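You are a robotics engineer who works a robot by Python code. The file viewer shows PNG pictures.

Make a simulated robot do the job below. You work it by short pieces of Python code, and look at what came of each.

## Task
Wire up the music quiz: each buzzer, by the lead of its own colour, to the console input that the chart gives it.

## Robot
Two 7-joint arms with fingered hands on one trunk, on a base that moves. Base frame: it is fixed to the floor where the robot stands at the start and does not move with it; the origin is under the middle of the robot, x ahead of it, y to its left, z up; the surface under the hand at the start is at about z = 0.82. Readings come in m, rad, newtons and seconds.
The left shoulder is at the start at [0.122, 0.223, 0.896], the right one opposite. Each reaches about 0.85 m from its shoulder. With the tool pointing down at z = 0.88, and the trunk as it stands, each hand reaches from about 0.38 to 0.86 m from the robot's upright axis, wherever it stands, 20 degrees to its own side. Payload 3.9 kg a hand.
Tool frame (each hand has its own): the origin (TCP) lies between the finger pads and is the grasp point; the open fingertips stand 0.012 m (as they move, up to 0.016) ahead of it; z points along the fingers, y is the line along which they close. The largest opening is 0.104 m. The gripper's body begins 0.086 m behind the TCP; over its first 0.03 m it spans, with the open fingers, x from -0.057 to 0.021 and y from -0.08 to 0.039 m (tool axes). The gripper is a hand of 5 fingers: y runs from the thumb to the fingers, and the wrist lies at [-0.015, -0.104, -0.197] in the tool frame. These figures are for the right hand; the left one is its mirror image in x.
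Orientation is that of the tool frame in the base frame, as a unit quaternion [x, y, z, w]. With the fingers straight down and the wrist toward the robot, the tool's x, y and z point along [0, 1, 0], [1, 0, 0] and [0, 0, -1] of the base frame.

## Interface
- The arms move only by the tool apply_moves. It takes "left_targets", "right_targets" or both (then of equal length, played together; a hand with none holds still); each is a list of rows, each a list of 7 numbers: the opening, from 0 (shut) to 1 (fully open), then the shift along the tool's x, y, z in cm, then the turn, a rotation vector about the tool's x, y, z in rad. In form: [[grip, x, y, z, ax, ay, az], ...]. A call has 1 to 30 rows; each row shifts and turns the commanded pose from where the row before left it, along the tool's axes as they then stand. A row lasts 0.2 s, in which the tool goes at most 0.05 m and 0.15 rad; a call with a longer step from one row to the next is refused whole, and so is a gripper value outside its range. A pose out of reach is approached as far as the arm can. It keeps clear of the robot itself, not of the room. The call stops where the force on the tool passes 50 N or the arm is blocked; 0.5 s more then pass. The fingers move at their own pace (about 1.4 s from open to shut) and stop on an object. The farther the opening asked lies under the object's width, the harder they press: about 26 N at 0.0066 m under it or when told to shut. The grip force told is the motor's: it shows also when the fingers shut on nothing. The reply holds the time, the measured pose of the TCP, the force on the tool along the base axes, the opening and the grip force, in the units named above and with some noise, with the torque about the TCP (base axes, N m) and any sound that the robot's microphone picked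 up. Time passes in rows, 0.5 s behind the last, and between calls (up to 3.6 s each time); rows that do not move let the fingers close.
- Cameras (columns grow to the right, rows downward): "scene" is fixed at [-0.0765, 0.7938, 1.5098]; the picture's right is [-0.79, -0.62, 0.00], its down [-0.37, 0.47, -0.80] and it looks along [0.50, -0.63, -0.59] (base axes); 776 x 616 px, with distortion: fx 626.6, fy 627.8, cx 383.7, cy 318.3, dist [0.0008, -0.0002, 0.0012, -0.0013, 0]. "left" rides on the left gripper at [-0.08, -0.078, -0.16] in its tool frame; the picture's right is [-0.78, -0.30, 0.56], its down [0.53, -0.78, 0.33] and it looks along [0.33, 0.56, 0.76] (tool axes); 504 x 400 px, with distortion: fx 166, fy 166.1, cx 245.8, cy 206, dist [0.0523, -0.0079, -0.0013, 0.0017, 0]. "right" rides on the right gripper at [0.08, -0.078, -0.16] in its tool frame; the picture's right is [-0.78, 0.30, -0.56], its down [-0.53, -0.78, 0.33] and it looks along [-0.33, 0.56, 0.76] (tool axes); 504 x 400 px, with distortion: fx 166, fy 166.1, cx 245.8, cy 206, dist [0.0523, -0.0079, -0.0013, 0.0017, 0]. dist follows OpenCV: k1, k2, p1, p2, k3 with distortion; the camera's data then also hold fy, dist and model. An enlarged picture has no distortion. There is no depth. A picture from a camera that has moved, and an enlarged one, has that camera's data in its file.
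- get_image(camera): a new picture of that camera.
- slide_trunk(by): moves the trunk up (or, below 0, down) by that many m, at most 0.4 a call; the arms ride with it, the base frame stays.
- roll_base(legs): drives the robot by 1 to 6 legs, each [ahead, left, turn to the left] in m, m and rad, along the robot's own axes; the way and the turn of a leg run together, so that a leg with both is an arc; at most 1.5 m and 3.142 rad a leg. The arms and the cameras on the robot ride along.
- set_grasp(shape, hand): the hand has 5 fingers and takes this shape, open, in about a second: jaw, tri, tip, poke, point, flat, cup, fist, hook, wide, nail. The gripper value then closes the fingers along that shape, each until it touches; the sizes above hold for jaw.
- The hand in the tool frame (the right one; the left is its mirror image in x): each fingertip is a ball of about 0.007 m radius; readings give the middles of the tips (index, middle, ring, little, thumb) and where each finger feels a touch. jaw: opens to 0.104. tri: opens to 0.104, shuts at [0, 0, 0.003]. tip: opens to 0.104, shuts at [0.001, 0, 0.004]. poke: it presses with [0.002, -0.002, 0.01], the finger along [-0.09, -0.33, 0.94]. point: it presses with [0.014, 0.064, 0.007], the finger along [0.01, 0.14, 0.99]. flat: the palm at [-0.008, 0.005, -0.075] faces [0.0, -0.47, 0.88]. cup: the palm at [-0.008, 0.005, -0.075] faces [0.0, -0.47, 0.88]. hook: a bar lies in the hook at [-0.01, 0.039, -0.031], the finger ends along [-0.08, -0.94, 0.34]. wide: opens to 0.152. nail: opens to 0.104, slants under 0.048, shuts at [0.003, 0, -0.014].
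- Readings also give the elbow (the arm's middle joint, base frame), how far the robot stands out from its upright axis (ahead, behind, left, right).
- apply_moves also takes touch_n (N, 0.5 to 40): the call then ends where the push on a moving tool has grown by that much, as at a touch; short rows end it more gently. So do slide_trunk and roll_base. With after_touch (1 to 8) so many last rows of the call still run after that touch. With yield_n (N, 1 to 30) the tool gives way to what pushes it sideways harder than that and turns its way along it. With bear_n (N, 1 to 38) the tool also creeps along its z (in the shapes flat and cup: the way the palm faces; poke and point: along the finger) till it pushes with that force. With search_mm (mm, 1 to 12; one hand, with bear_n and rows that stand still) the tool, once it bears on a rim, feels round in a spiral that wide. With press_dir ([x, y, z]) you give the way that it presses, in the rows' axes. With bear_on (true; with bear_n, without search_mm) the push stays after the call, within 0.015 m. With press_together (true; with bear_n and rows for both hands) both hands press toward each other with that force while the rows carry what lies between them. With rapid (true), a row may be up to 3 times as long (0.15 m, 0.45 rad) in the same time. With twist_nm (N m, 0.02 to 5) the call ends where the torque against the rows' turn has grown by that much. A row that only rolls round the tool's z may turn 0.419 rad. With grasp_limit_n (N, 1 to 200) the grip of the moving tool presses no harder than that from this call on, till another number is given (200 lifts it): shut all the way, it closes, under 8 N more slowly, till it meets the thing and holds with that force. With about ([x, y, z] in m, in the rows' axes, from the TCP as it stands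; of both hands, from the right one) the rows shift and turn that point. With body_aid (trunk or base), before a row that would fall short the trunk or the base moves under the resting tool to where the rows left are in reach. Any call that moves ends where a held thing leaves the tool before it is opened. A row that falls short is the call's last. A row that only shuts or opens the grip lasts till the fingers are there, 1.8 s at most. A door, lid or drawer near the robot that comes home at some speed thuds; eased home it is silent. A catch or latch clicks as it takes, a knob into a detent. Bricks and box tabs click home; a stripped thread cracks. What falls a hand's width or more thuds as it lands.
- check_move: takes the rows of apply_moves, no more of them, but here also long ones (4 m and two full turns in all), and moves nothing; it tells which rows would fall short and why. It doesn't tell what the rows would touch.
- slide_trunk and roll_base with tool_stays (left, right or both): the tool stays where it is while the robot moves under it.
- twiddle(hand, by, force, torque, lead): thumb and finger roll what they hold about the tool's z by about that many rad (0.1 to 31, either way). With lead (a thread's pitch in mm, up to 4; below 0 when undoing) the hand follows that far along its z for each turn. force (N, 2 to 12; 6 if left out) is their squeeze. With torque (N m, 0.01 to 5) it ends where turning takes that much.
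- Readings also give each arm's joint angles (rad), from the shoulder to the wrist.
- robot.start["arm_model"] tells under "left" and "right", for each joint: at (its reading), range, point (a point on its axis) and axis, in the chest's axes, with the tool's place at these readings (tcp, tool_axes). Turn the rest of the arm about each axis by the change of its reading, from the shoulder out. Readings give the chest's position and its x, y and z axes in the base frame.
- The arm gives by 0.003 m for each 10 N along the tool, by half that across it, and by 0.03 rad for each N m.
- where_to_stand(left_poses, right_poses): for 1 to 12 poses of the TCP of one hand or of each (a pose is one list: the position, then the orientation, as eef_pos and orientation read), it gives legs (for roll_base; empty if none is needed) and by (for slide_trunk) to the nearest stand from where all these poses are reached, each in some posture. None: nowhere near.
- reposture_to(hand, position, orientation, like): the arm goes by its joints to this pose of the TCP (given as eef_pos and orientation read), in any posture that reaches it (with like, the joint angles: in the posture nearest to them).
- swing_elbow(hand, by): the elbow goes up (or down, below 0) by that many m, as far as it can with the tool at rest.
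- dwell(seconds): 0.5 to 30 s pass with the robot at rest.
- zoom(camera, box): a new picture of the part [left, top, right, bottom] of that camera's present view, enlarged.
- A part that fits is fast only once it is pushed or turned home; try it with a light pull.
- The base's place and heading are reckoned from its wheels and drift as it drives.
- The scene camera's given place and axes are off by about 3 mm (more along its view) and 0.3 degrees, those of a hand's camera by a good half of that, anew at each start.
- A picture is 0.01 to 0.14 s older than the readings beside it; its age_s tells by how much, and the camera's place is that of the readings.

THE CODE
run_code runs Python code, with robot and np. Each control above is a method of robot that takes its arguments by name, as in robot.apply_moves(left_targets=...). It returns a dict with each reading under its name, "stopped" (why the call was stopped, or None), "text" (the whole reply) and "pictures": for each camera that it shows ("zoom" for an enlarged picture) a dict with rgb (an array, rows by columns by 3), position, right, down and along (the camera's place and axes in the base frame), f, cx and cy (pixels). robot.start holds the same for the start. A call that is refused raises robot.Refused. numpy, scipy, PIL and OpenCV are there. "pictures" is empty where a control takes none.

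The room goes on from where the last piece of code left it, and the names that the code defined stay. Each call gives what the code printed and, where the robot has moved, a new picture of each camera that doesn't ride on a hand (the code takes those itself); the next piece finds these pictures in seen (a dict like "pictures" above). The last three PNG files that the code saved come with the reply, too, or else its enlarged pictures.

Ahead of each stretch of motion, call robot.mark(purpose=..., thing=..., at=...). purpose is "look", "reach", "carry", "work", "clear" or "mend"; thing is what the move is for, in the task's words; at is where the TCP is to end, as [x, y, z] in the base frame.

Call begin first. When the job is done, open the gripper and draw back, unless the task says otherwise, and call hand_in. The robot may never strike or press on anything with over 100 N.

Request:
begin()

```text
The code runs in /workdir/runs/start0.
time: 0.0
left_eef_pos: [0.4555, 0.1812, 1.1141]
left_orientation: [0.707, 0.707, -0.001, 0.0]
left_wrist_force: [0.3, 0.5, -0.3]
left_ft_torque: [0.03, -0.01, 0.03]
left_gripper_width: 0.1036
left_grasp_force: 0.0
left_shape: jaw
left_fingertips: [[-0.0062, 0.0576, 0.0037], [0.0115, 0.0593, 0.0042], [0.0283, 0.0601, -0.0007], [0.0428, 0.0575, -0.0191], [-0.0003, -0.0592, 0.0022]]
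left_joint angles: [2.847, 0.667, -1.258, 1.569, 1.759, -2.012, 0.974]
left_elbow: [0.2952, 0.4111, 1.103]
right_eef_pos: [0.464, -0.1976, 1.0779]
right_orientation: [0.707, 0.707, 0.0, 0.0]
right_wrist_force: [0.6, -0.7, 0.1]
right_ft_torque: [0.01, -0.01, -0.03]
right_gripper_width: 0.1035
right_grasp_force: 0.1
right_shape: jaw
right_fingertips: [[0.0055, 0.0585, 0.0033], [-0.0108, 0.0591, 0.0036], [-0.0277, 0.0586, -0.0004], [-0.0424, 0.057, -0.0187], [-0.0003, -0.0589, 0.0017]]
right_joint angles: [2.721, 0.744, -1.178, 1.696, -1.433, 2.012, -2.143]
right_elbow: [0.3034, -0.4333, 1.0748]
trunk travel left (down, up): [-0.05, 0.341]
robot x, y, heading: [-0.003, -0.0027, 0.004]
stands out: [0.54, 0.457, 0.487, 0.508]
chest position: [0.0871, -0.0005, 0.9114]
chest axes: [[0.9161, 0.0, -0.4009], [0.0, 1.0, 0.0001], [0.4009, -0.0001, 0.9161]]
at 0 s; pictures: scene
```

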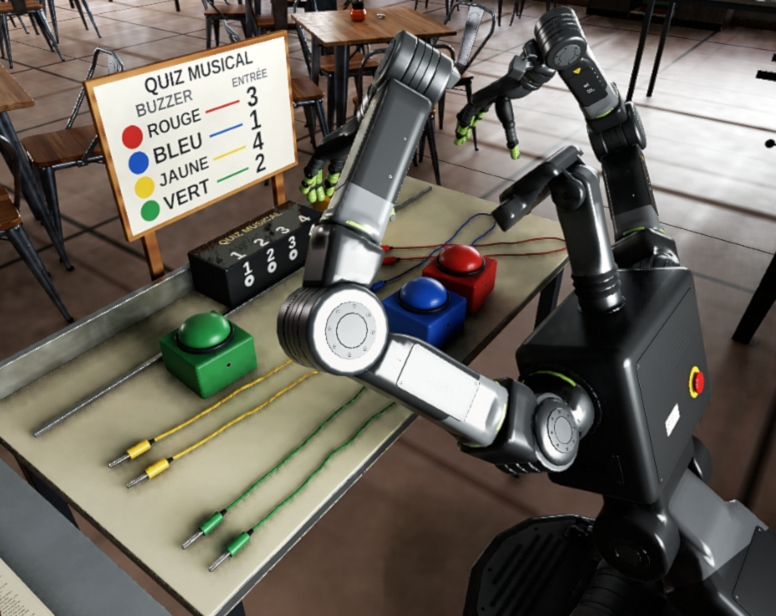

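```python
from PIL import Image
import cv2, json
print(robot.start.keys())
P={}
for c in ['scene','left','right']:
    r=robot.get_image(camera=c)
    p=r['pictures'][c]; P[c]=p
    print({k:v for k,v in p.items() if k!='rgb'})
    im=Image.fromarray(p['rgb']); im=im.resize((im.width*2,im.height*2),Image.LANCZOS); im.save(f'{c}.png')
print(robot.start['arm_model'])
```

```text
dict_keys(['stopped', 'text', 'time', 'left_eef_pos', 'left_orientation', 'left_wrist_force', 'left_ft_torque', 'left_gripper_width', 'left_grasp_force', 'left_shape', 'left_fingertips', 'left_joint angles', 'left_elbow', 'right_eef_pos', 'right_orientation', 'right_wrist_force', 'right_ft_torque', 'right_gripper_width', 'right_grasp_force', 'right_shape', 'right_fingertips', 'right_joint angles', 'right_elbow', 'trunk travel left (down, up)', 'robot x, y, heading', 'stands out', 'chest position', 'chest axes', 'pictures', 'arm_model'])
{'position': array([-0.0765,  0.7938,  1.5098]), 'right': array([-0.785 , -0.6195,  0.    ]), 'down': array([-0.368 ,  0.4663, -0.8044]), 'along': array([ 0.4984, -0.6315, -0.5941]), 'f': 626.6, 'cx': 383.7, 'cy': 318.3, 'fy': 627.8, 'dist': array([ 0.0008, -0.0002,  0.0012, -0.0013,  0.    ]), 'model': 'radial', 'age_s': 0.13}
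{'position': array([0.3782, 0.1032, 1.2753]), 'right': array([-0.2959, -0.7763, -0.5566]), 'down': array([-0.778 ,  0.534 , -0.3312]), 'along': array([ 0.5543,  0.335 , -0.762 ]), 'f': 166.0, 'cx': 245.8, 'cy': 206.0, 'fy': 166.1, 'dist': array([ 0.0523, -0.0079, -0.0013,  0.0017,  0.    ]), 'model': 'radial', 'age_s': 0.099}
{'position': array([ 0.3847, -0.1176,  1.2392]), 'right': array([ 0.2967, -0.7751,  0.5578]), 'down': array([-0.7775, -0.5352, -0.3303]), 'along': array([ 0.5546, -0.3357, -0.7615]), 'f': 166.0, 'cx': 245.8, 'cy': 206.0, 'fy': 166.1, 'dist': array([ 0.0523, -0.0079, -0.0013,  0.0017,  0.    ]), 'model': 'radial', 'age_s': 0.122}
{'left': {'at': [2.84628, 0.66724, -1.25891, 1.56975, 1.75999, -2.01254, 0.97354], 'range': [[-1.15192, 2.96706], [-0.40143, 2.56563], [-2.56563, 2.56563], [0.03491, 2.51327], [-2.86234, 2.86234], [-2.00713, 2.00713], [-3.00197, 3.00197]], 'point': [[0.0373, 0.1536, -0.0002], [0.0373, 0.2231, -0.0002], [0.0595, 0.284, 0.0738], [0.109, 0.4109, 0.2593], [0.1015, 0.3511, 0.3375], [0.076, 0.1975, 0.4719], [0.124, 0.1975, 0.445]], 'axis': [[0.0, -1.0, 0.0001], [-0.9576, 0.0001, 0.2882], [-0.2264, -0.6189, -0.7521], [0.9661, -0.2411, -0.0924], [0.1239, 0.7469, -0.6533], [-0.4043, -0.5633, -0.7206], [-0.8722, 0.0002, 0.4892]], 'slides': [False, False, False, False, False, False, False], 'tcp': [0.251, 0.1824, 0.3333], 'tool_axes': [[-0.0004, 1.0, -0.0011], [0.9156, 0.0008, 0.4022], [0.4022, -0.0008, -0.9156]]}, 'right': {'at': [2.72114, 0.74264, -1.17775, 1.69611, -1.43361, 2.01254, -2.14274], 'range': [[-1.15192, 2.96706], [-0.40143, 2.56563], [-2.56563, 2.56563], [0.03491, 2.51327], [-2.86234, 2.86234], [-2.00713, 2.00713], [-3.00197, 3.00197]], 'point': [[0.0372, -0.1535, -0.0001], [0.0372, -0.223, -0.0001], [0.0666, -0.2894, 0.0661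], [0.1332, -0.4309, 0.235], [0.126, -0.3691, 0.3118], [0.0986, -0.2128, 0.4426], [0.1465, -0.2128, 0.4157]], 'axis': [[0.0, -1.0, 0.0001], [0.914, -0.0001, -0.4056], [0.2988, -0.6762, 0.6734], [-0.9494, -0.2821, 0.138], [-0.1333, 0.7598, 0.6364], [-0.4116, 0.5417, -0.7329], [0.872, 0.0003, -0.4895]], 'slides': [False, False, False, False, False, False, False], 'tcp': [0.2735, -0.1978, 0.304], 'tool_axes': [[0.0, 1.0, 0.0006], [0.9157, -0.0003, 0.4018], [0.4018, 0.0005, -0.9157]]}}
at 0 s; pictures: scene.png, left.png, right.png
```

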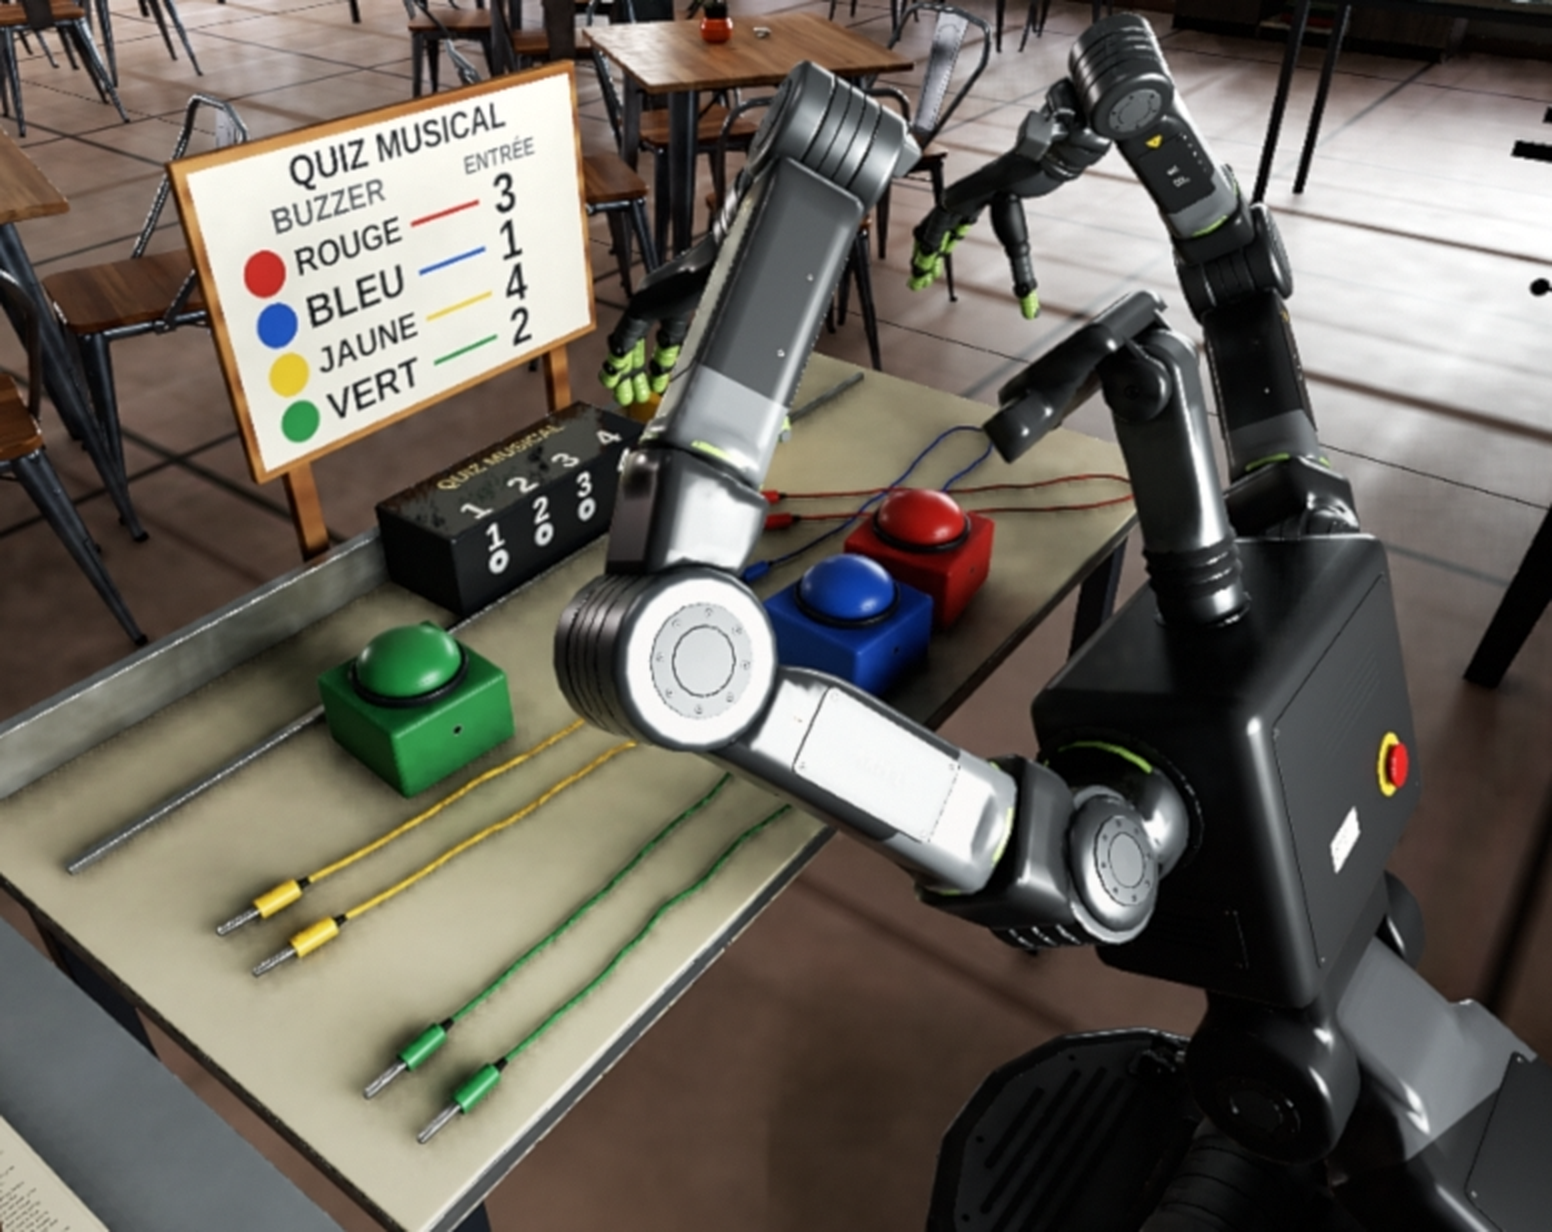

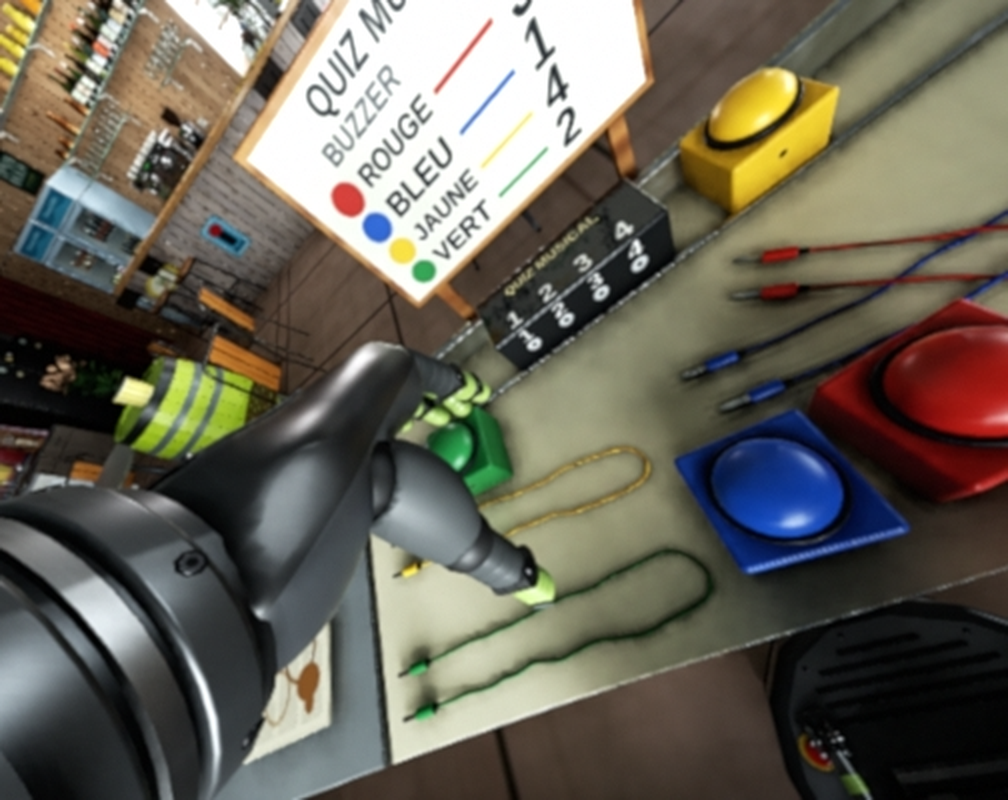

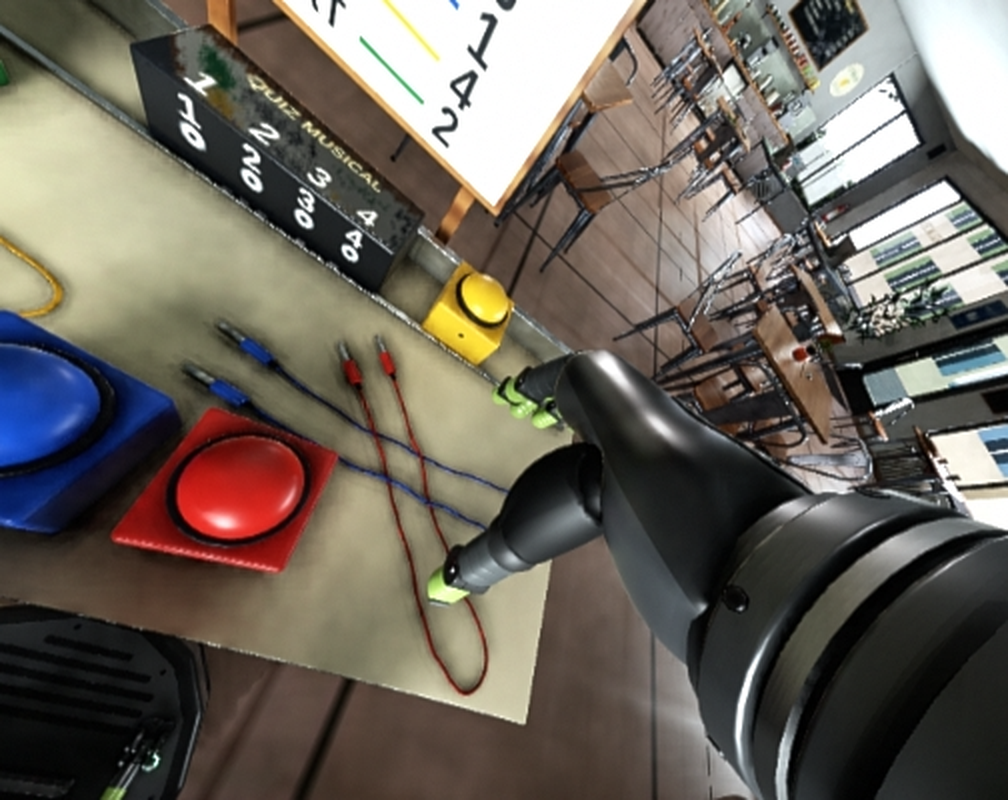

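```python
from scipy.spatial.transform import Rotation as Rot
np.set_printoptions(precision=4,suppress=True,linewidth=160)
def ray(p,u,v):
    x=(u-p['cx'])/p['f']; y=(v-p['cy'])/p.get('fy',p['f'])
    if p.get('dist') is not None and np.any(p['dist']):
        K=np.array([[p['f'],0,p['cx']],[0,p.get('fy',p['f']),p['cy']],[0,0,1.]])
        q=cv2.undistortPointsIter(np.array([[[u,v]]],float),K,np.array(p['dist'],float),None,None,(3,100,1e-9))[0,0]; x,y=q
    d=x*np.array(p['right'])+y*np.array(p['down'])+np.array(p['along'])
    return np.array(p['position']),d/np.linalg.norm(d)
def proj(p,X):
    X=np.atleast_2d(X)-p['position']
    Q=np.stack([X@p['right'],X@p['down'],X@p['along']],1)
    K=np.array([[p['f'],0,p['cx']],[0,p.get('fy',p['f']),p['cy']],[0,0,1.]])
    d=np.array(p['dist'],float) if p.get('dist') is not None else np.zeros(5)
    return cv2.projectPoints(Q,np.zeros(3),np.zeros(3),K,d)[0][:,0].squeeze()
def onz(p,u,v,z):
    o,d=ray(p,u,v); return o+d*(z-o[2])/d[2]
def tri(*obs):
    A=np.zeros((3,3));b=np.zeros(3);rs=[]
    for p,u,v in obs:
        o,d=ray(p,u,v);M=np.eye(3)-np.outer(d,d);A+=M;b+=M@o;rs.append((o,M))
    X=np.linalg.solve(A,b)
    return X,[float(np.linalg.norm(M@(X-o))) for o,M in rs]
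Z={}
def zm(cam,box,name):
    r=robot.zoom(camera=cam,box=[int(b) for b in box]); p=r['pictures']['zoom']; Z[name]=p
    Image.fromarray(p['rgb']).save(name+'.png'); print(name,p['rgb'].shape,{k:v for k,v in p.items() if k!='rgb'})
    return p
zm('scene',[150,190,340,410],'s1')
zm('scene',[90,410,290,590],'s2')
zm('scene',[350,190,590,380],'s3')
```

```text
s1 (616, 776, 3) {'position': array([-0.0765,  0.7938,  1.5098]), 'right': array([-0.785 , -0.6195,  0.    ]), 'down': array([-0.368 ,  0.4663, -0.8044]), 'along': array([ 0.4984, -0.6315, -0.5941]), 'f': 1756.3, 'cx': 776.3, 'cy': 359.1, 'age_s': 0.13}
s2 (616, 776, 3) {'position': array([-0.0765,  0.7938,  1.5098]), 'right': array([-0.785 , -0.6195,  0.    ]), 'down': array([-0.368 ,  0.4663, -0.8044]), 'along': array([ 0.4984, -0.6315, -0.5941]), 'f': 2149.6, 'cx': 1050.7, 'cy': -312.8, 'age_s': 0.13}
s3 (616, 776, 3) {'position': array([-0.0765,  0.7938,  1.5098]), 'right': array([-0.785 , -0.6195,  0.    ]), 'down': array([-0.368 ,  0.4663, -0.8044]), 'along': array([ 0.4984, -0.6315, -0.5941]), 'f': 2022.8, 'cx': 108.6, 'cy': 415.5, 'age_s': 0.13}
at 0 s; pictures: s1.png, s2.png, s3.png
```

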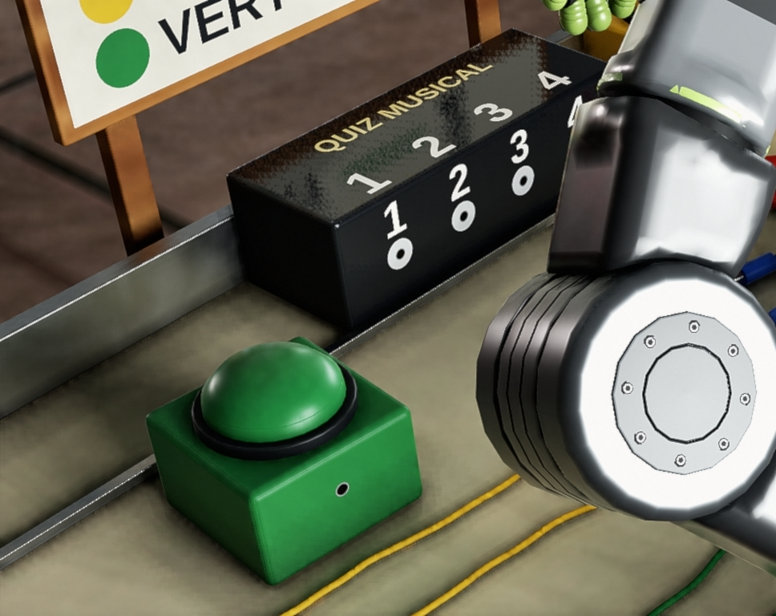

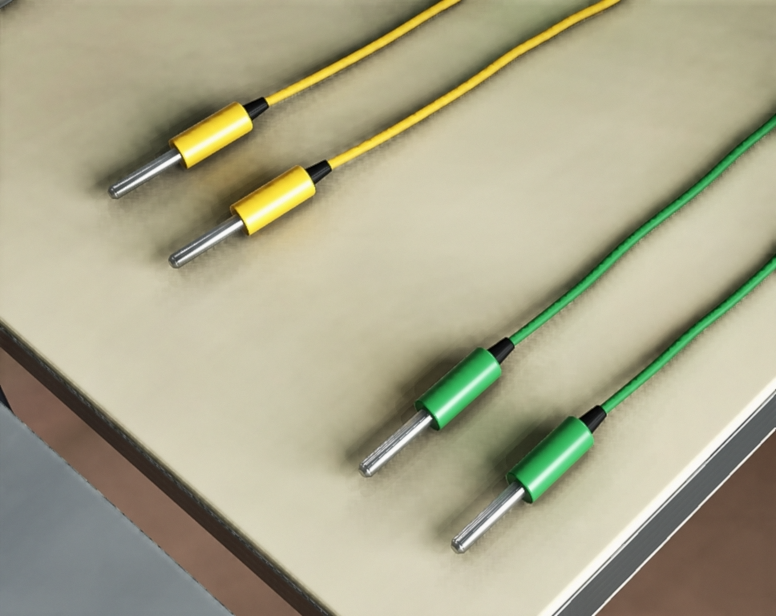

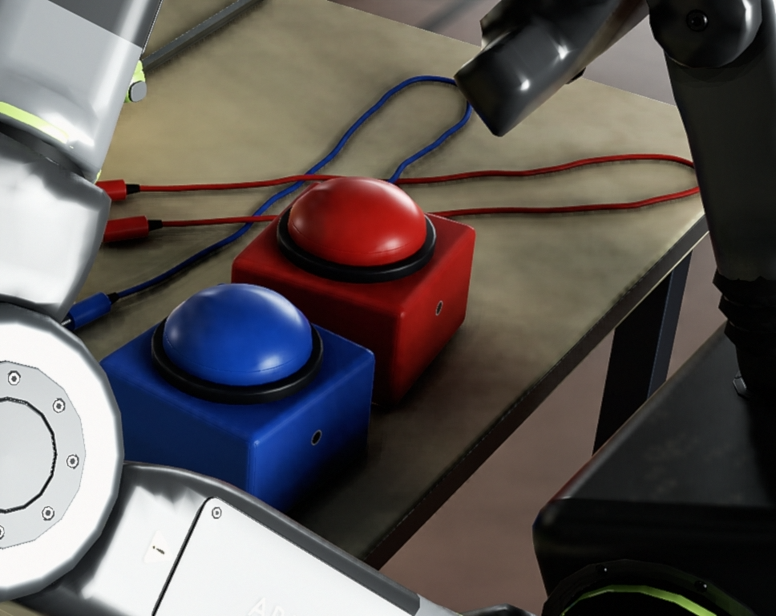

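```python
zm('left',[230,20,430,200],'l1')
zm('right',[50,0,270,190],'r1')
zm('right',[60,140,280,360],'r2')
```

```text
l1 (396, 504, 3) {'position': array([0.3782, 0.1032, 1.2753]), 'right': array([-0.2959, -0.7763, -0.5566]), 'down': array([-0.778 ,  0.534 , -0.3312]), 'along': array([ 0.5543,  0.335 , -0.762 ]), 'f': 384.1, 'cx': 68.1, 'cy': 408.1, 'age_s': 0.099}
r1 (396, 504, 3) {'position': array([ 0.3847, -0.1176,  1.2392]), 'right': array([ 0.2967, -0.7751,  0.5578]), 'down': array([-0.7775, -0.5352, -0.3303]), 'along': array([ 0.5546, -0.3357, -0.7615]), 'f': 367.2, 'cx': 431.7, 'cy': 428.5, 'age_s': 0.122}
r2 (396, 504, 3) {'position': array([ 0.3847, -0.1176,  1.2392]), 'right': array([ 0.2967, -0.7751,  0.5578]), 'down': array([-0.7775, -0.5352, -0.3303]), 'along': array([ 0.5546, -0.3357, -0.7615]), 'f': 307.2, 'cx': 384.9, 'cy': 120.5, 'age_s': 0.122}
at 0 s; pictures: l1.png, r1.png, r2.png
```

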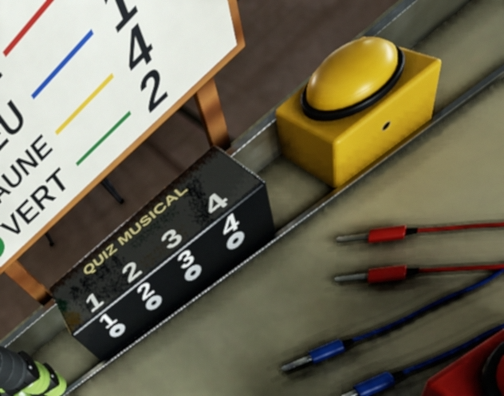

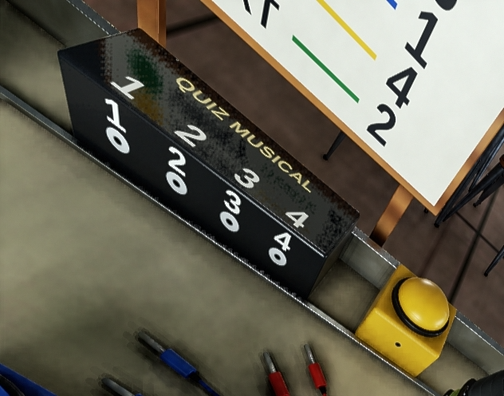

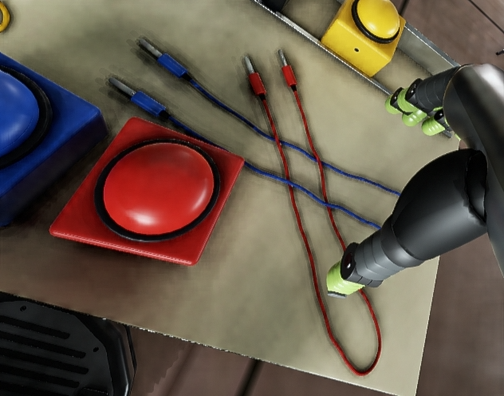

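```python
zm('left',[180,190,380,380],'l2')
zm('left',[320,90,504,300],'l3')
zm('right',[70,140,220,230],'r3')
```

```text
l2 (396, 504, 3) {'position': array([0.3782, 0.1032, 1.2753]), 'right': array([-0.2959, -0.7763, -0.5566]), 'down': array([-0.778 ,  0.534 , -0.3312]), 'along': array([ 0.5543,  0.335 , -0.762 ]), 'f': 359.5, 'cx': 182.1, 'cy': 34.3, 'age_s': 0.099}
l3 (396, 504, 3) {'position': array([0.3782, 0.1032, 1.2753]), 'right': array([-0.2959, -0.7763, -0.5566]), 'down': array([-0.778 ,  0.534 , -0.3312]), 'along': array([ 0.5543,  0.335 , -0.762 ]), 'f': 322.1, 'cx': 23.9, 'cy': 217.3, 'age_s': 0.099}
r3 (396, 504, 3) {'position': array([ 0.3847, -0.1176,  1.2392]), 'right': array([ 0.2967, -0.7751,  0.5578]), 'down': array([-0.7775, -0.5352, -0.3303]), 'along': array([ 0.5546, -0.3357, -0.7615]), 'f': 584.0, 'cx': 593.9, 'cy': 270.4, 'age_s': 0.122}
at 0 s; pictures: l2.png, l3.png, r3.png
```

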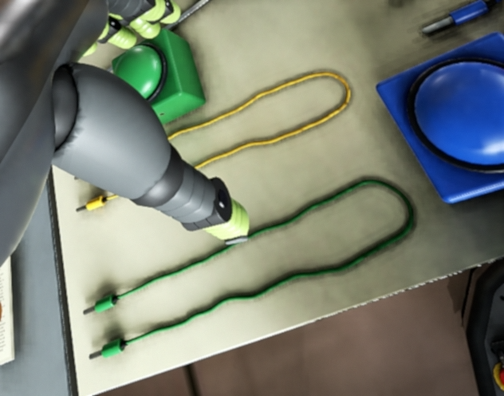

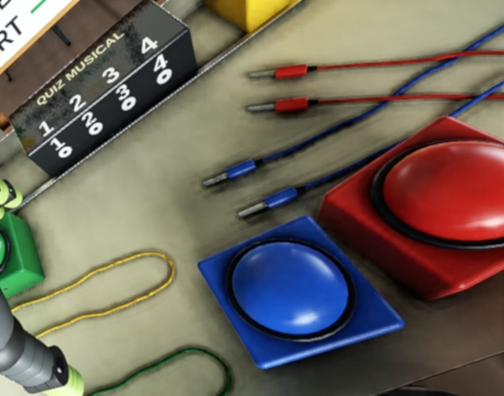

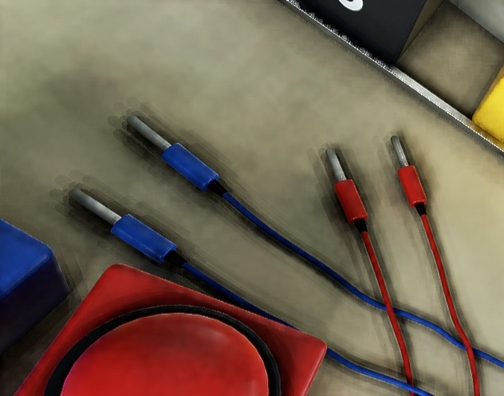

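```python
print('c1',tri((Z['s1'],399.5,254),(Z['l1'],117,330),(Z['r1'],118.5,140)))
print('c2',tri((Z['s1'],463.5,215.5),(Z['l1'],154,302),(Z['r1'],177,183)))
print('c3',tri((Z['s1'],523,180.5),(Z['l1'],193.5,272),(Z['r1'],229.5,221.5)))
print('c4',tri((Z['l1'],235,240),(Z['r1'],278,256.5)))
print('ysock',tri((Z['l1'],386,126),(Z['r1'],398,344.5)))
print('red1 tip',tri((Z['l3'],249,74),(Z['r3'],394,137)))
print('red2 tip',tri((Z['l3'],247,107),(Z['r3'],331,149)))
print('blue1 tip',tri((Z['l3'],203,184),(Z['r3'],128,119)))
print('blue2 tip',tri((Z['l3'],238,215),(Z['r3'],73,193)))
print('green1 tip',tri((Z['s2'],364,472),(Z['l2'],84,312)))
print('green2 tip',tri((Z['s2'],456,547),(Z['l2'],90,357)))
def topview(p,z,x0=0.2,x1=0.95,y0=-0.75,y1=0.75,res=0.001):
    ys=np.arange(y1,y0,-res);xs=np.arange(x1,x0,-res)
    Y,X=np.meshgrid(ys,xs)
    W=np.stack([X.ravel(),Y.ravel(),np.full(X.size,z)],1)
    Q=W-p['position']; a=Q@p['right'];b=Q@p['down'];c=Q@p['along']
    c=np.where(c<0.01,np.nan,c)
    x=a/c;y=b/c
    d=p.get('dist'); 
    if d is not None:
        r2=x*x+y*y; r2=np.where(r2>4.5,np.nan,r2); k=1+d[0]*r2+d[1]*r2*r2
        x,y=x*k+2*d[2]*x*y+d[3]*(r2+2*x*x), y*k+d[2]*(r2+2*y*y)+2*d[3]*x*y
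    u=np.nan_to_num(x*p['f']+p['cx'],nan=-1).reshape(X.shape).astype(np.float32)
    v=np.nan_to_num(y*p.get('fy',p['f'])+p['cy'],nan=-1).reshape(X.shape).astype(np.float32)
    im=cv2.remap(p['rgb'],u,v,cv2.INTER_CUBIC)
    im=im.copy()
    st=0.1 if res>=0.0008 else 0.05 if res>=0.0004 else 0.02
    for yy in np.arange(np.ceil(y0/st)*st,y1,st):
        c_=int(round((y1-yy)/res)); cv2.line(im,(c_,0),(c_,10),(255,255,0),1); cv2.putText(im,f'{yy:.2f}',(c_-15,22),0,0.4,(255,255,0),1)
        for xx in np.arange(np.ceil(x0/st)*st,x1,st):
            r_=int(round((x1-xx)/res)); cv2.drawMarker(im,(c_,r_),(255,0,255),cv2.MARKER_CROSS,5,1)
    for xx in np.arange(np.ceil(x0/st)*st,x1,st):
        r_=int(round((x1-xx)/res)); cv2.putText(im,f'{xx:.2f}',(2,r_+4),0,0.4,(255,255,0),1)
    return im
for c in P: Image.fromarray(topview(P[c],0.825)).save('top_'+c+'.png')
```

```text
c1 (array([0.7387, 0.1709, 0.8633]), [0.0004496661536516087, 0.002155086697243027, 0.0023872485970599907])
c2 (array([0.7399, 0.1102, 0.8636]), [0.0006667095847989692, 0.0018333133259566398, 0.0024907511973919385])
c3 (array([0.7413, 0.0502, 0.8634]), [0.0007249677291136497, 0.0018538263836279977, 0.00248644304036082])
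c4 (array([ 0.7442, -0.0099,  0.862 ]), [0.0020281851217479672, 0.0020281851217477894])
ysock (array([ 0.7469, -0.1905,  0.8629]), [0.0016028577965807637, 0.0016028577965810193])
red1 tip (array([ 0.6825, -0.0934,  0.83  ]), [0.00286367387453124, 0.0028636738745312328])
red2 tip (array([ 0.6419, -0.0632,  0.8274]), [0.002574166505283762, 0.0025741665052837442])
blue1 tip (array([0.5786, 0.0378, 0.8269]), [0.002585284798952959, 0.0025852847989527522])
blue2 tip (array([0.5218, 0.0291, 0.8218]), [0.002054548308933686, 0.0020545483089334637])
green1 tip (array([0.3945, 0.5931, 0.832 ]), [0.0014052797941992742, 0.0014052797941991409])
green2 tip (array([0.3446, 0.5918, 0.8327]), [0.0008107909039818749, 0.0008107909039818191])
at 0 s; pictures: top_scene.png, top_left.png, top_right.png
```

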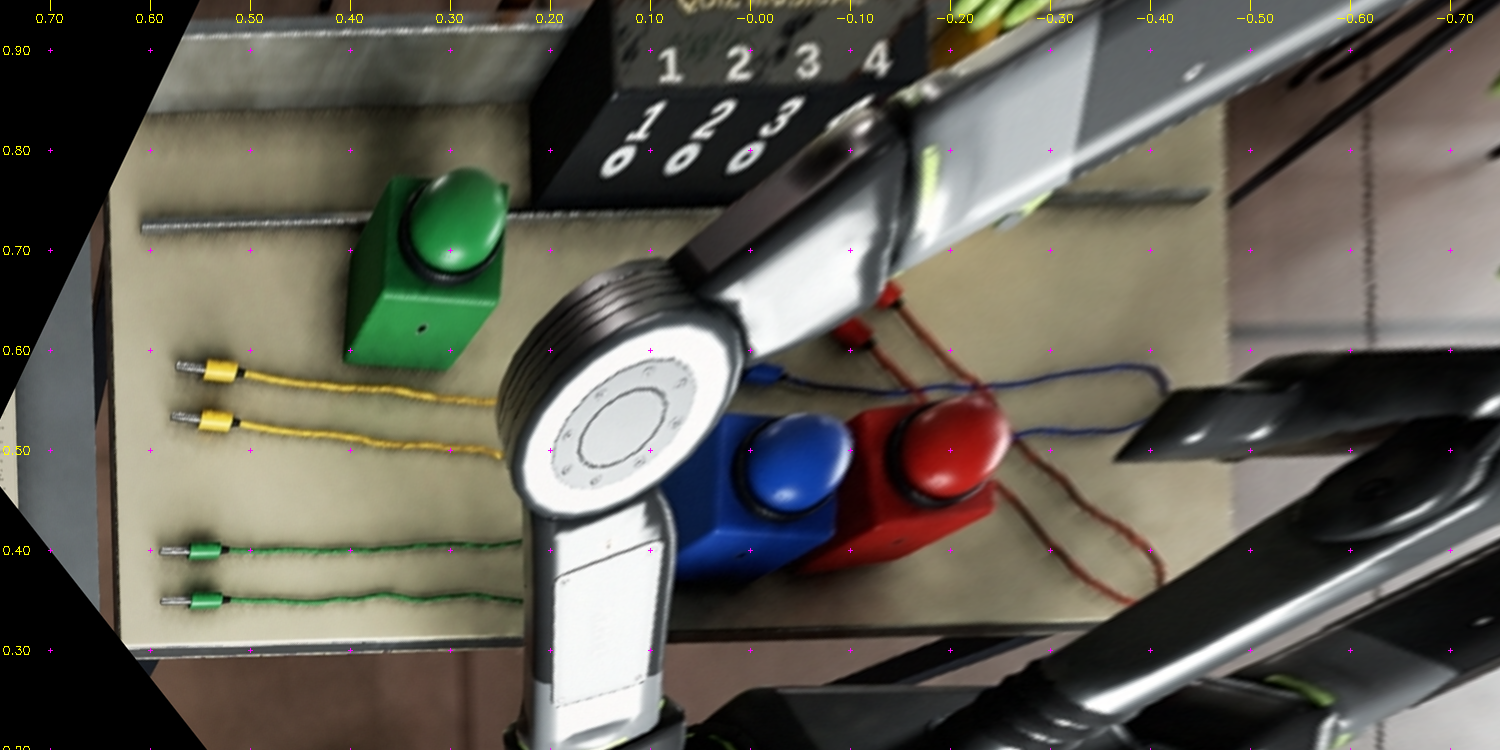

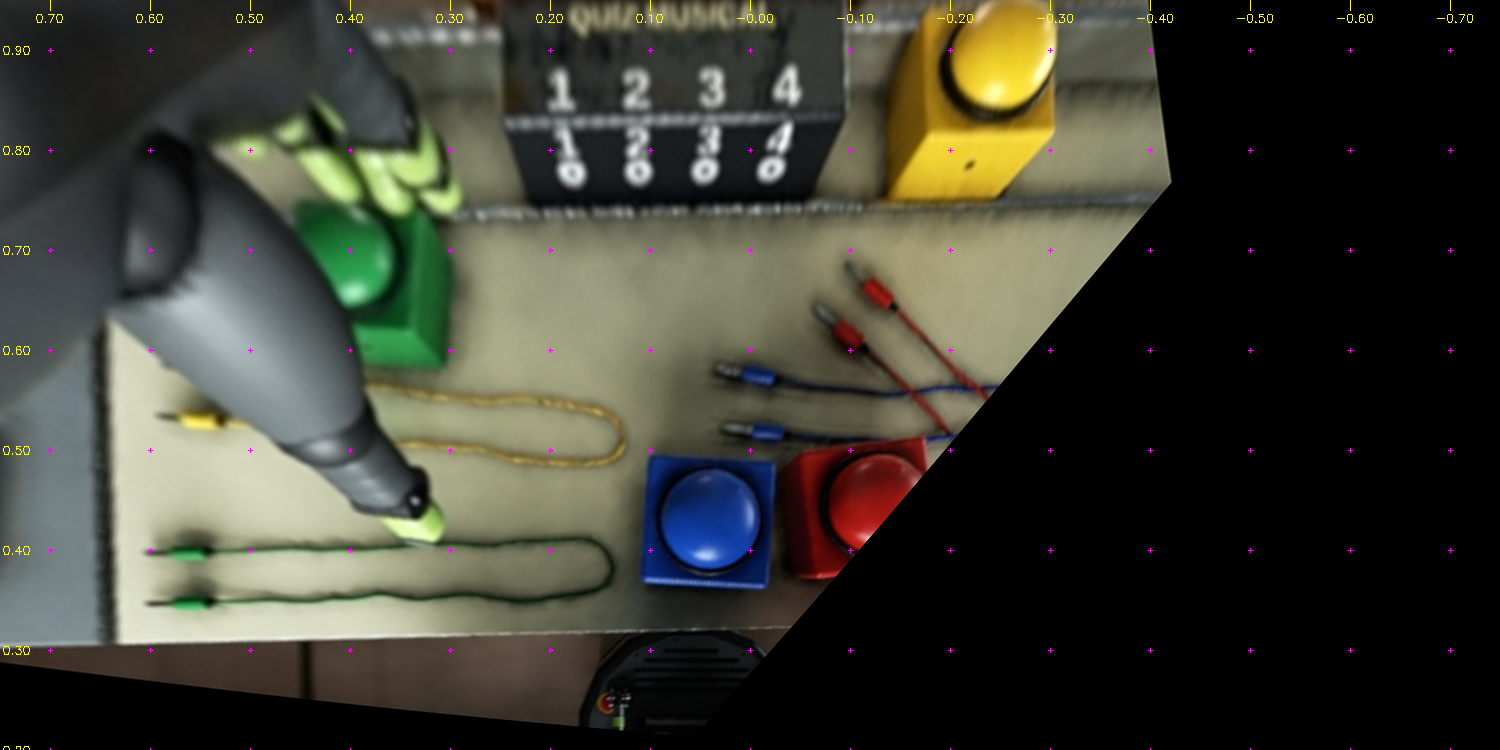

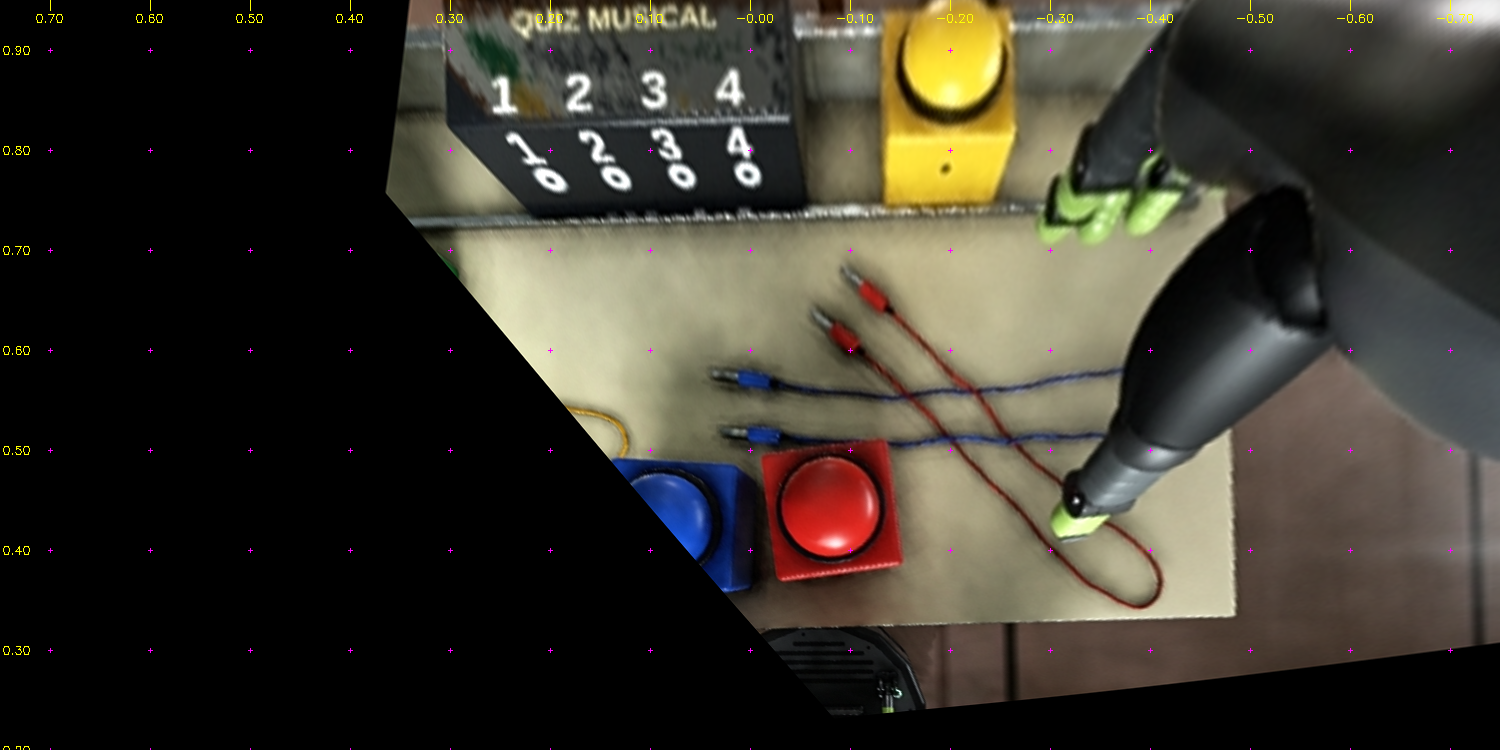

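```python
zm('scene',[440,10,620,170],'h1')
zm('scene',[170,490,280,580],'s4')
zm('scene',[150,300,270,405],'s5')
print(proj(P['scene'],[0.3847,-0.1176,1.2392]),proj(Z['h1'],[0.3847,-0.1176,1.2392]))
```

```text
h1 (616, 776, 3) {'position': array([-0.0765,  0.7938,  1.5098]), 'right': array([-0.785 , -0.6195,  0.    ]), 'down': array([-0.368 ,  0.4663, -0.8044]), 'along': array([ 0.4984, -0.6315, -0.5941]), 'f': 2404.8, 'cx': -175.2, 'cy': 1184.4, 'age_s': 0.13}
s4 (616, 776, 3) {'position': array([-0.0765,  0.7938,  1.5098]), 'right': array([-0.785 , -0.6195,  0.    ]), 'down': array([-0.368 ,  0.4663, -0.8044]), 'along': array([ 0.4984, -0.6315, -0.5941]), 'f': 4299.1, 'cx': 1473.9, 'cy': -1173.0, 'age_s': 0.13}
s5 (616, 776, 3) {'position': array([-0.0765,  0.7938,  1.5098]), 'right': array([-0.785 , -0.6195,  0.    ]), 'down': array([-0.368 ,  0.4663, -0.8044]), 'along': array([ 0.4984, -0.6315, -0.5941]), 'f': 3682.0, 'cx': 1407.1, 'cy': 107.9, 'age_s': 0.13}
[514.7394  73.7837] [328.9957 245.9588]
at 0 s; pictures: h1.png, s4.png, s5.png
```

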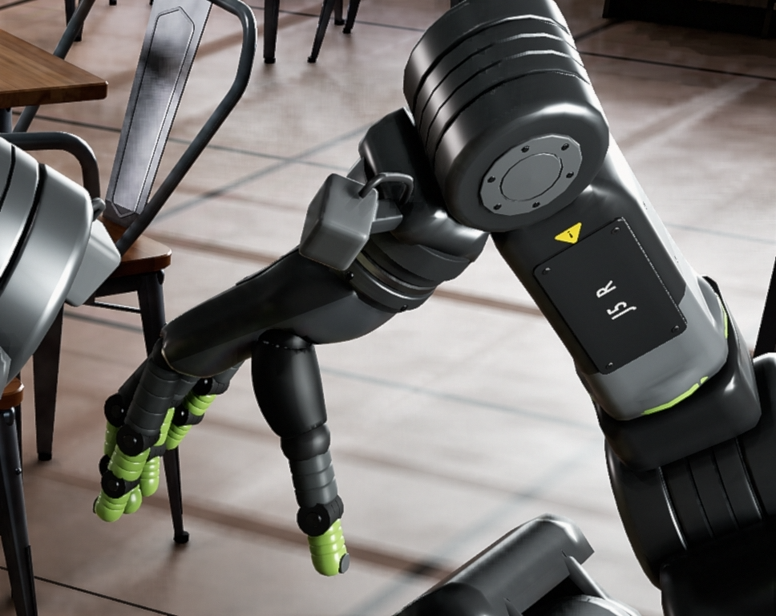

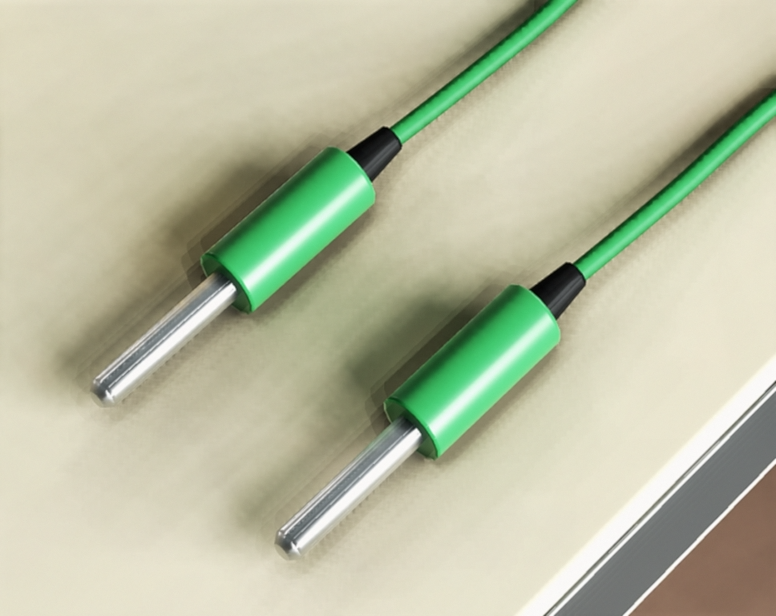

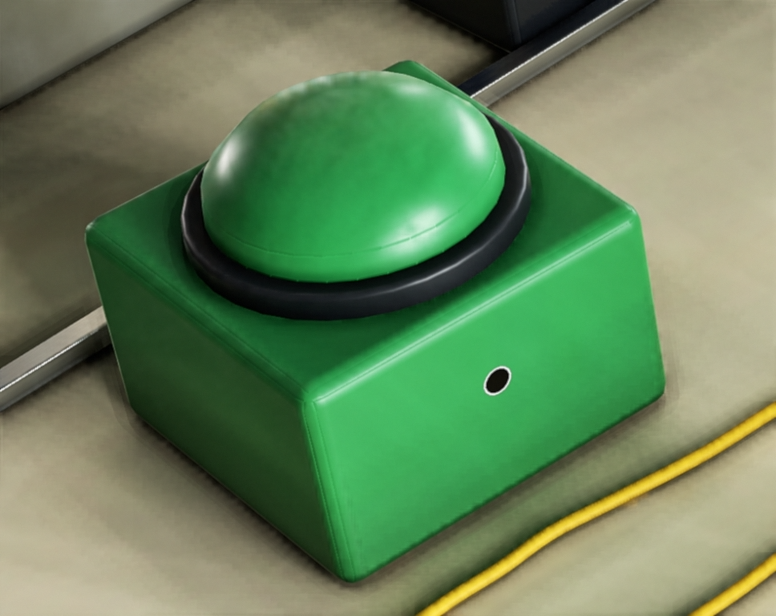

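```python
zt=0.82
s=Z['s4']
for nm,pts in {'g1':[(103,395),(228,283),(352,170),(393,137)],'g2':[(286,548),(412,428),(537,308),(575,272)]}.items():
    W=np.array([onz(s,u,v,zt+0.0075) for u,v in pts]); print(nm,W,np.linalg.norm(np.diff(W,axis=0),axis=1))
d=np.linalg.norm(onz(s,290,225,0.8275)-s['position']); dep=(onz(s,290,225,0.8275)-s['position'])@s['along']
print('dia',np.hypot(48,52)*dep/s['f'],np.hypot(20,22)*dep/s['f'])
s=Z['s5']
bl=onz(s,352,584,zt);br=onz(s,666,393,zt);bb=onz(s,128,408,zt)
print(bl,br,bb,np.linalg.norm(bl-br),np.linalg.norm(bl-bb))
for h in [0.885,0.89,0.895]:
    print(h,[onz(s,u,v,h) for u,v in [(312,398),(640,210),(84,228),(410,58)]])
AM=robot.start['arm_model']
def fk(side,q,full=False):
    m=AM[side];R=np.eye(3);t=np.zeros(3);pts=[]
    for i in range(7):
        a=np.array(m['axis'][i]);a=a/np.linalg.norm(a);p=np.array(m['point'][i])
        pts.append(R@p+t)
        Ri=Rot.from_rotvec(a*(q[i]-m['at'][i])).as_matrix()
        t=t+R@(p-Ri@p);R=R@Ri
    T=R@np.array(m['tcp'])+t; Rt=R@np.array(m['tool_axes']).T
    return (T,Rt,np.array(pts)) if full else (T,Rt)
st=robot.start
Cp=np.array(st['chest position']);Cr=np.array(st['chest axes']).T
for sd in ['left','right']:
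    T,Rt,pts=fk(sd,st[sd+'_joint angles'],True); print(Cp+Cr@T,st[sd+'_eef_pos']); print((Cr@pts.T).T+Cp)
```

```text
g1 [[0.3959 0.5909 0.8275]
 [0.3969 0.5623 0.8275]
 [0.3983 0.5322 0.8275]
 [0.398  0.5225 0.8275]] [0.0287 0.0301 0.0096]
g2 [[0.3465 0.59   0.8275]
 [0.3474 0.5611 0.8275]
 [0.3485 0.5308 0.8275]
 [0.3488 0.5213 0.8275]] [0.0289 0.0303 0.0095]
dia 0.013127742141869257 0.005515488838030496
[0.5912 0.4048 0.82  ] [0.5834 0.2991 0.82  ] [0.6985 0.3982 0.82  ] 0.10596024844795873 0.10745352987004562
0.885 [array([0.5914, 0.4037, 0.885 ]), array([0.5841, 0.2976, 0.885 ]), array([0.6975, 0.3973, 0.885 ]), array([0.6905, 0.2902, 0.885 ])]
0.89 [array([0.5861, 0.4068, 0.89  ]), array([0.5788, 0.3016, 0.89  ]), array([0.6913, 0.4005, 0.89  ]), array([0.6844, 0.2942, 0.89  ])]
0.895 [array([0.5808, 0.4099, 0.895 ]), array([0.5735, 0.3056, 0.895 ]), array([0.6851, 0.4036, 0.895 ]), array([0.6783, 0.2983, 0.895 ])]
[0.4506 0.1817 1.1168] [0.4555, 0.1812, 1.1141]
[[0.1212 0.1531 0.8963]
 [0.1212 0.2226 0.8963]
 [0.1712 0.2835 0.9552]
 [0.2908 0.4103 1.1055]
 [0.3151 0.3506 1.1802]
 [0.3455 0.1971 1.3137]
 [0.3788 0.197  1.2699]]
[ 0.4596 -0.1987  1.0801] [0.464, -0.1976, 1.0779]
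[[ 0.1211 -0.154   0.8964]
 [ 0.1211 -0.2235  0.8964]
 [ 0.1746 -0.29    0.9452]
 [ 0.3032 -0.4318  1.073 ]
 [ 0.3274 -0.3701  1.1463]
 [ 0.355  -0.2139  1.2773]
 [ 0.3881 -0.2139  1.2334]]
at 0 s; pictures: none, as the robot has not moved
```

```python
def Rdown(psi,roll=0,pitch=0):
    # tool x along heading psi (deg), z down; roll about tool x, pitch about tool y (deg)
    c,s=np.cos(np.radians(psi)),np.sin(np.radians(psi))
    R=np.array([[c,s,0],[s,-c,0],[0,0,-1.]]).T
    return R@Rot.from_euler('x',roll,degrees=True).as_matrix()@Rot.from_euler('y',pitch,degrees=True).as_matrix()
def pose(p,R): return [float(x) for x in p]+[float(x) for x in Rot.from_matrix(R).as_quat()]
RB={'redA':([0.652,-0.124,0.831],45),'redB':([0.612,-0.094,0.831],45),'blueA':([0.571,-0.007,0.831],83),'blueB':([0.517,-0.017,0.831],87),
 'c3':([0.727,0.05,0.866],1),'c1':([0.724,0.171,0.866],1),'rb0':([0.32,-0.1,0.866],7),'bb0':([0.305,0.05,0.866],-3)}
YG={'yA':([0.58,0.53,0.831],85),'yB':([0.53,0.535,0.831],85),'gA':([0.397,0.547,0.831],91),'gB':([0.348,0.546,0.831],91),
 'c4':([0.729,-0.01,0.866],1),'c2':([0.725,0.11,0.866],1),'gb':([0.55,0.352,0.866],-4),'yb':([0.733,-0.19,0.866],1)}
for nm,D in [('RB',RB),('YG',YG)]:
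    r=robot.where_to_stand(right_poses=[pose(p,Rdown(a)) for p,a in D.values()]); print(nm,r['text'])
for nm,(p,a) in {**RB,**YG}.items():
    r=robot.where_to_stand(right_poses=[pose(p,Rdown(a))]); print(nm,r['text'])
```

```text
RB legs: [[0.075, 0.45, 0.0], [0.0, 0.0, 0.524]]
by: 0.0
YG legs: [[0.075, 0.225, 0.0], [0.0, 0.0, 0.524]]
by: 0.0
redA legs: []
by: 0.0
redB legs: []
by: 0.0
blueA legs: []
by: 0.0
blueB legs: []
by: 0.0
c3 legs: [[0.075, 0.075, 0.0], [0.0, 0.0, 0.524]]
by: 0.0
c1 legs: [[0.225, 0.225, 0.0]]
by: 0.1
rb0 legs: []
by: 0.1
bb0 legs: []
by: 0.0
yA legs: [[0.075, 0.375, 0.0]]
by: 0.0
yB legs: [[0.0, 0.375, 0.0]]
by: 0.0
gA legs: [[0.0, 0.375, 0.0]]
by: 0.0
gB legs: [[0.0, 0.375, 0.0]]
by: 0.0
c4 legs: [[0.225, 0.075, 0.0]]
by: 0.1
c2 legs: [[0.225, 0.15, 0.0]]
by: 0.1
gb legs: [[0.075, 0.375, 0.0]]
by: 0.0
yb legs: [[0.075, 0.0, 0.0], [0.0, 0.0, 0.262]]
by: 0.0
at 0 s; pictures: scene
```

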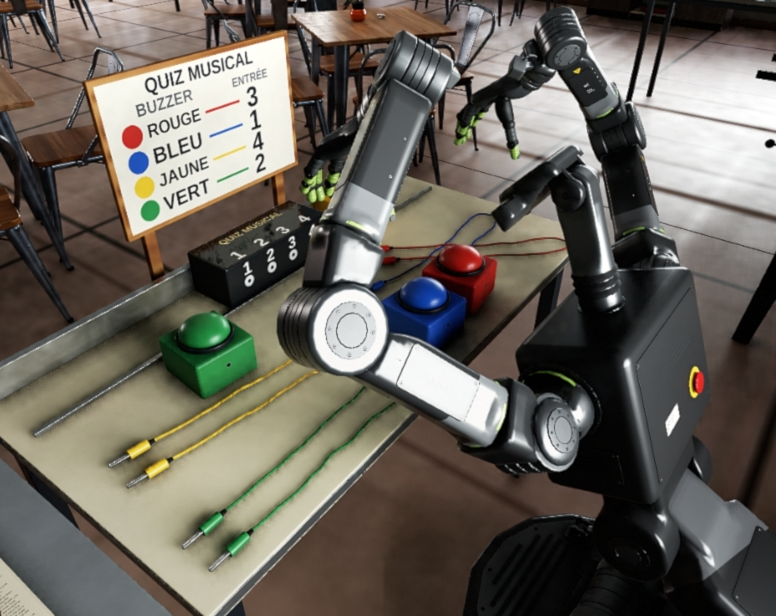

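```python
zm('scene',[440,230,776,616],'b1')
zm('scene',[0,380,400,616],'b2')
print('chart bl',tri((P['scene'],131,241),(P['left'],210,152)))
print('chart br',tri((P['scene'],297,165),(P['left'],327,42),(P['right'],247.5,107)))
print('chart tl',tri((P['scene'],84,81),(P['left'],117,79)))
print('console top corners',tri((Z['s1'],337,226),(Z['l1'],74,334),(Z['r1'],58,52)),tri((Z['l1'],265,182),(Z['r1'],327,257)),tri((Z['s1'],514,29),(Z['l1'],214,147),(Z['r1'],360,213)))
```

```text
b1 (616, 776, 3) {'position': array([-0.0765,  0.7938,  1.5098]), 'right': array([-0.785 , -0.6195,  0.    ]), 'down': array([-0.368 ,  0.4663, -0.8044]), 'along': array([ 0.4984, -0.6315, -0.5941]), 'f': 1001.1, 'cx': 129.8, 'cy': 141.4, 'age_s': 0.13}
b2 (616, 776, 3) {'position': array([-0.0765,  0.7938,  1.5098]), 'right': array([-0.785 , -0.6195,  0.    ]), 'down': array([-0.368 ,  0.4663, -0.8044]), 'along': array([ 0.4984, -0.6315, -0.5941]), 'f': 1218.5, 'cx': 743.9, 'cy': -8.4, 'age_s': 0.13}
chart bl (array([0.8934, 0.2988, 0.9544]), [0.002528198226602061, 0.002528198226601544])
chart br (array([ 0.9018, -0.1341,  0.9515]), [0.0012964610413037456, 0.0023308886907198252, 0.0011711674838447799])
chart tl (array([0.8923, 0.3037, 1.2334]), [0.0009491749527201658, 0.0009491749527201228])
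console top corners (array([0.7375, 0.2171, 0.9094]), [0.000128505243940472, 0.0022797808168722677, 0.0022139680939368155]) (array([ 0.7474, -0.059 ,  0.9075]), [0.0014581790691686567, 0.0014581790691683802]) (array([ 0.8503, -0.0542,  0.9101]), [0.00025361328364867613, 0.0010222907141734685, 0.0012130302804444003])
at 0 s; pictures: b1.png, b2.png
```

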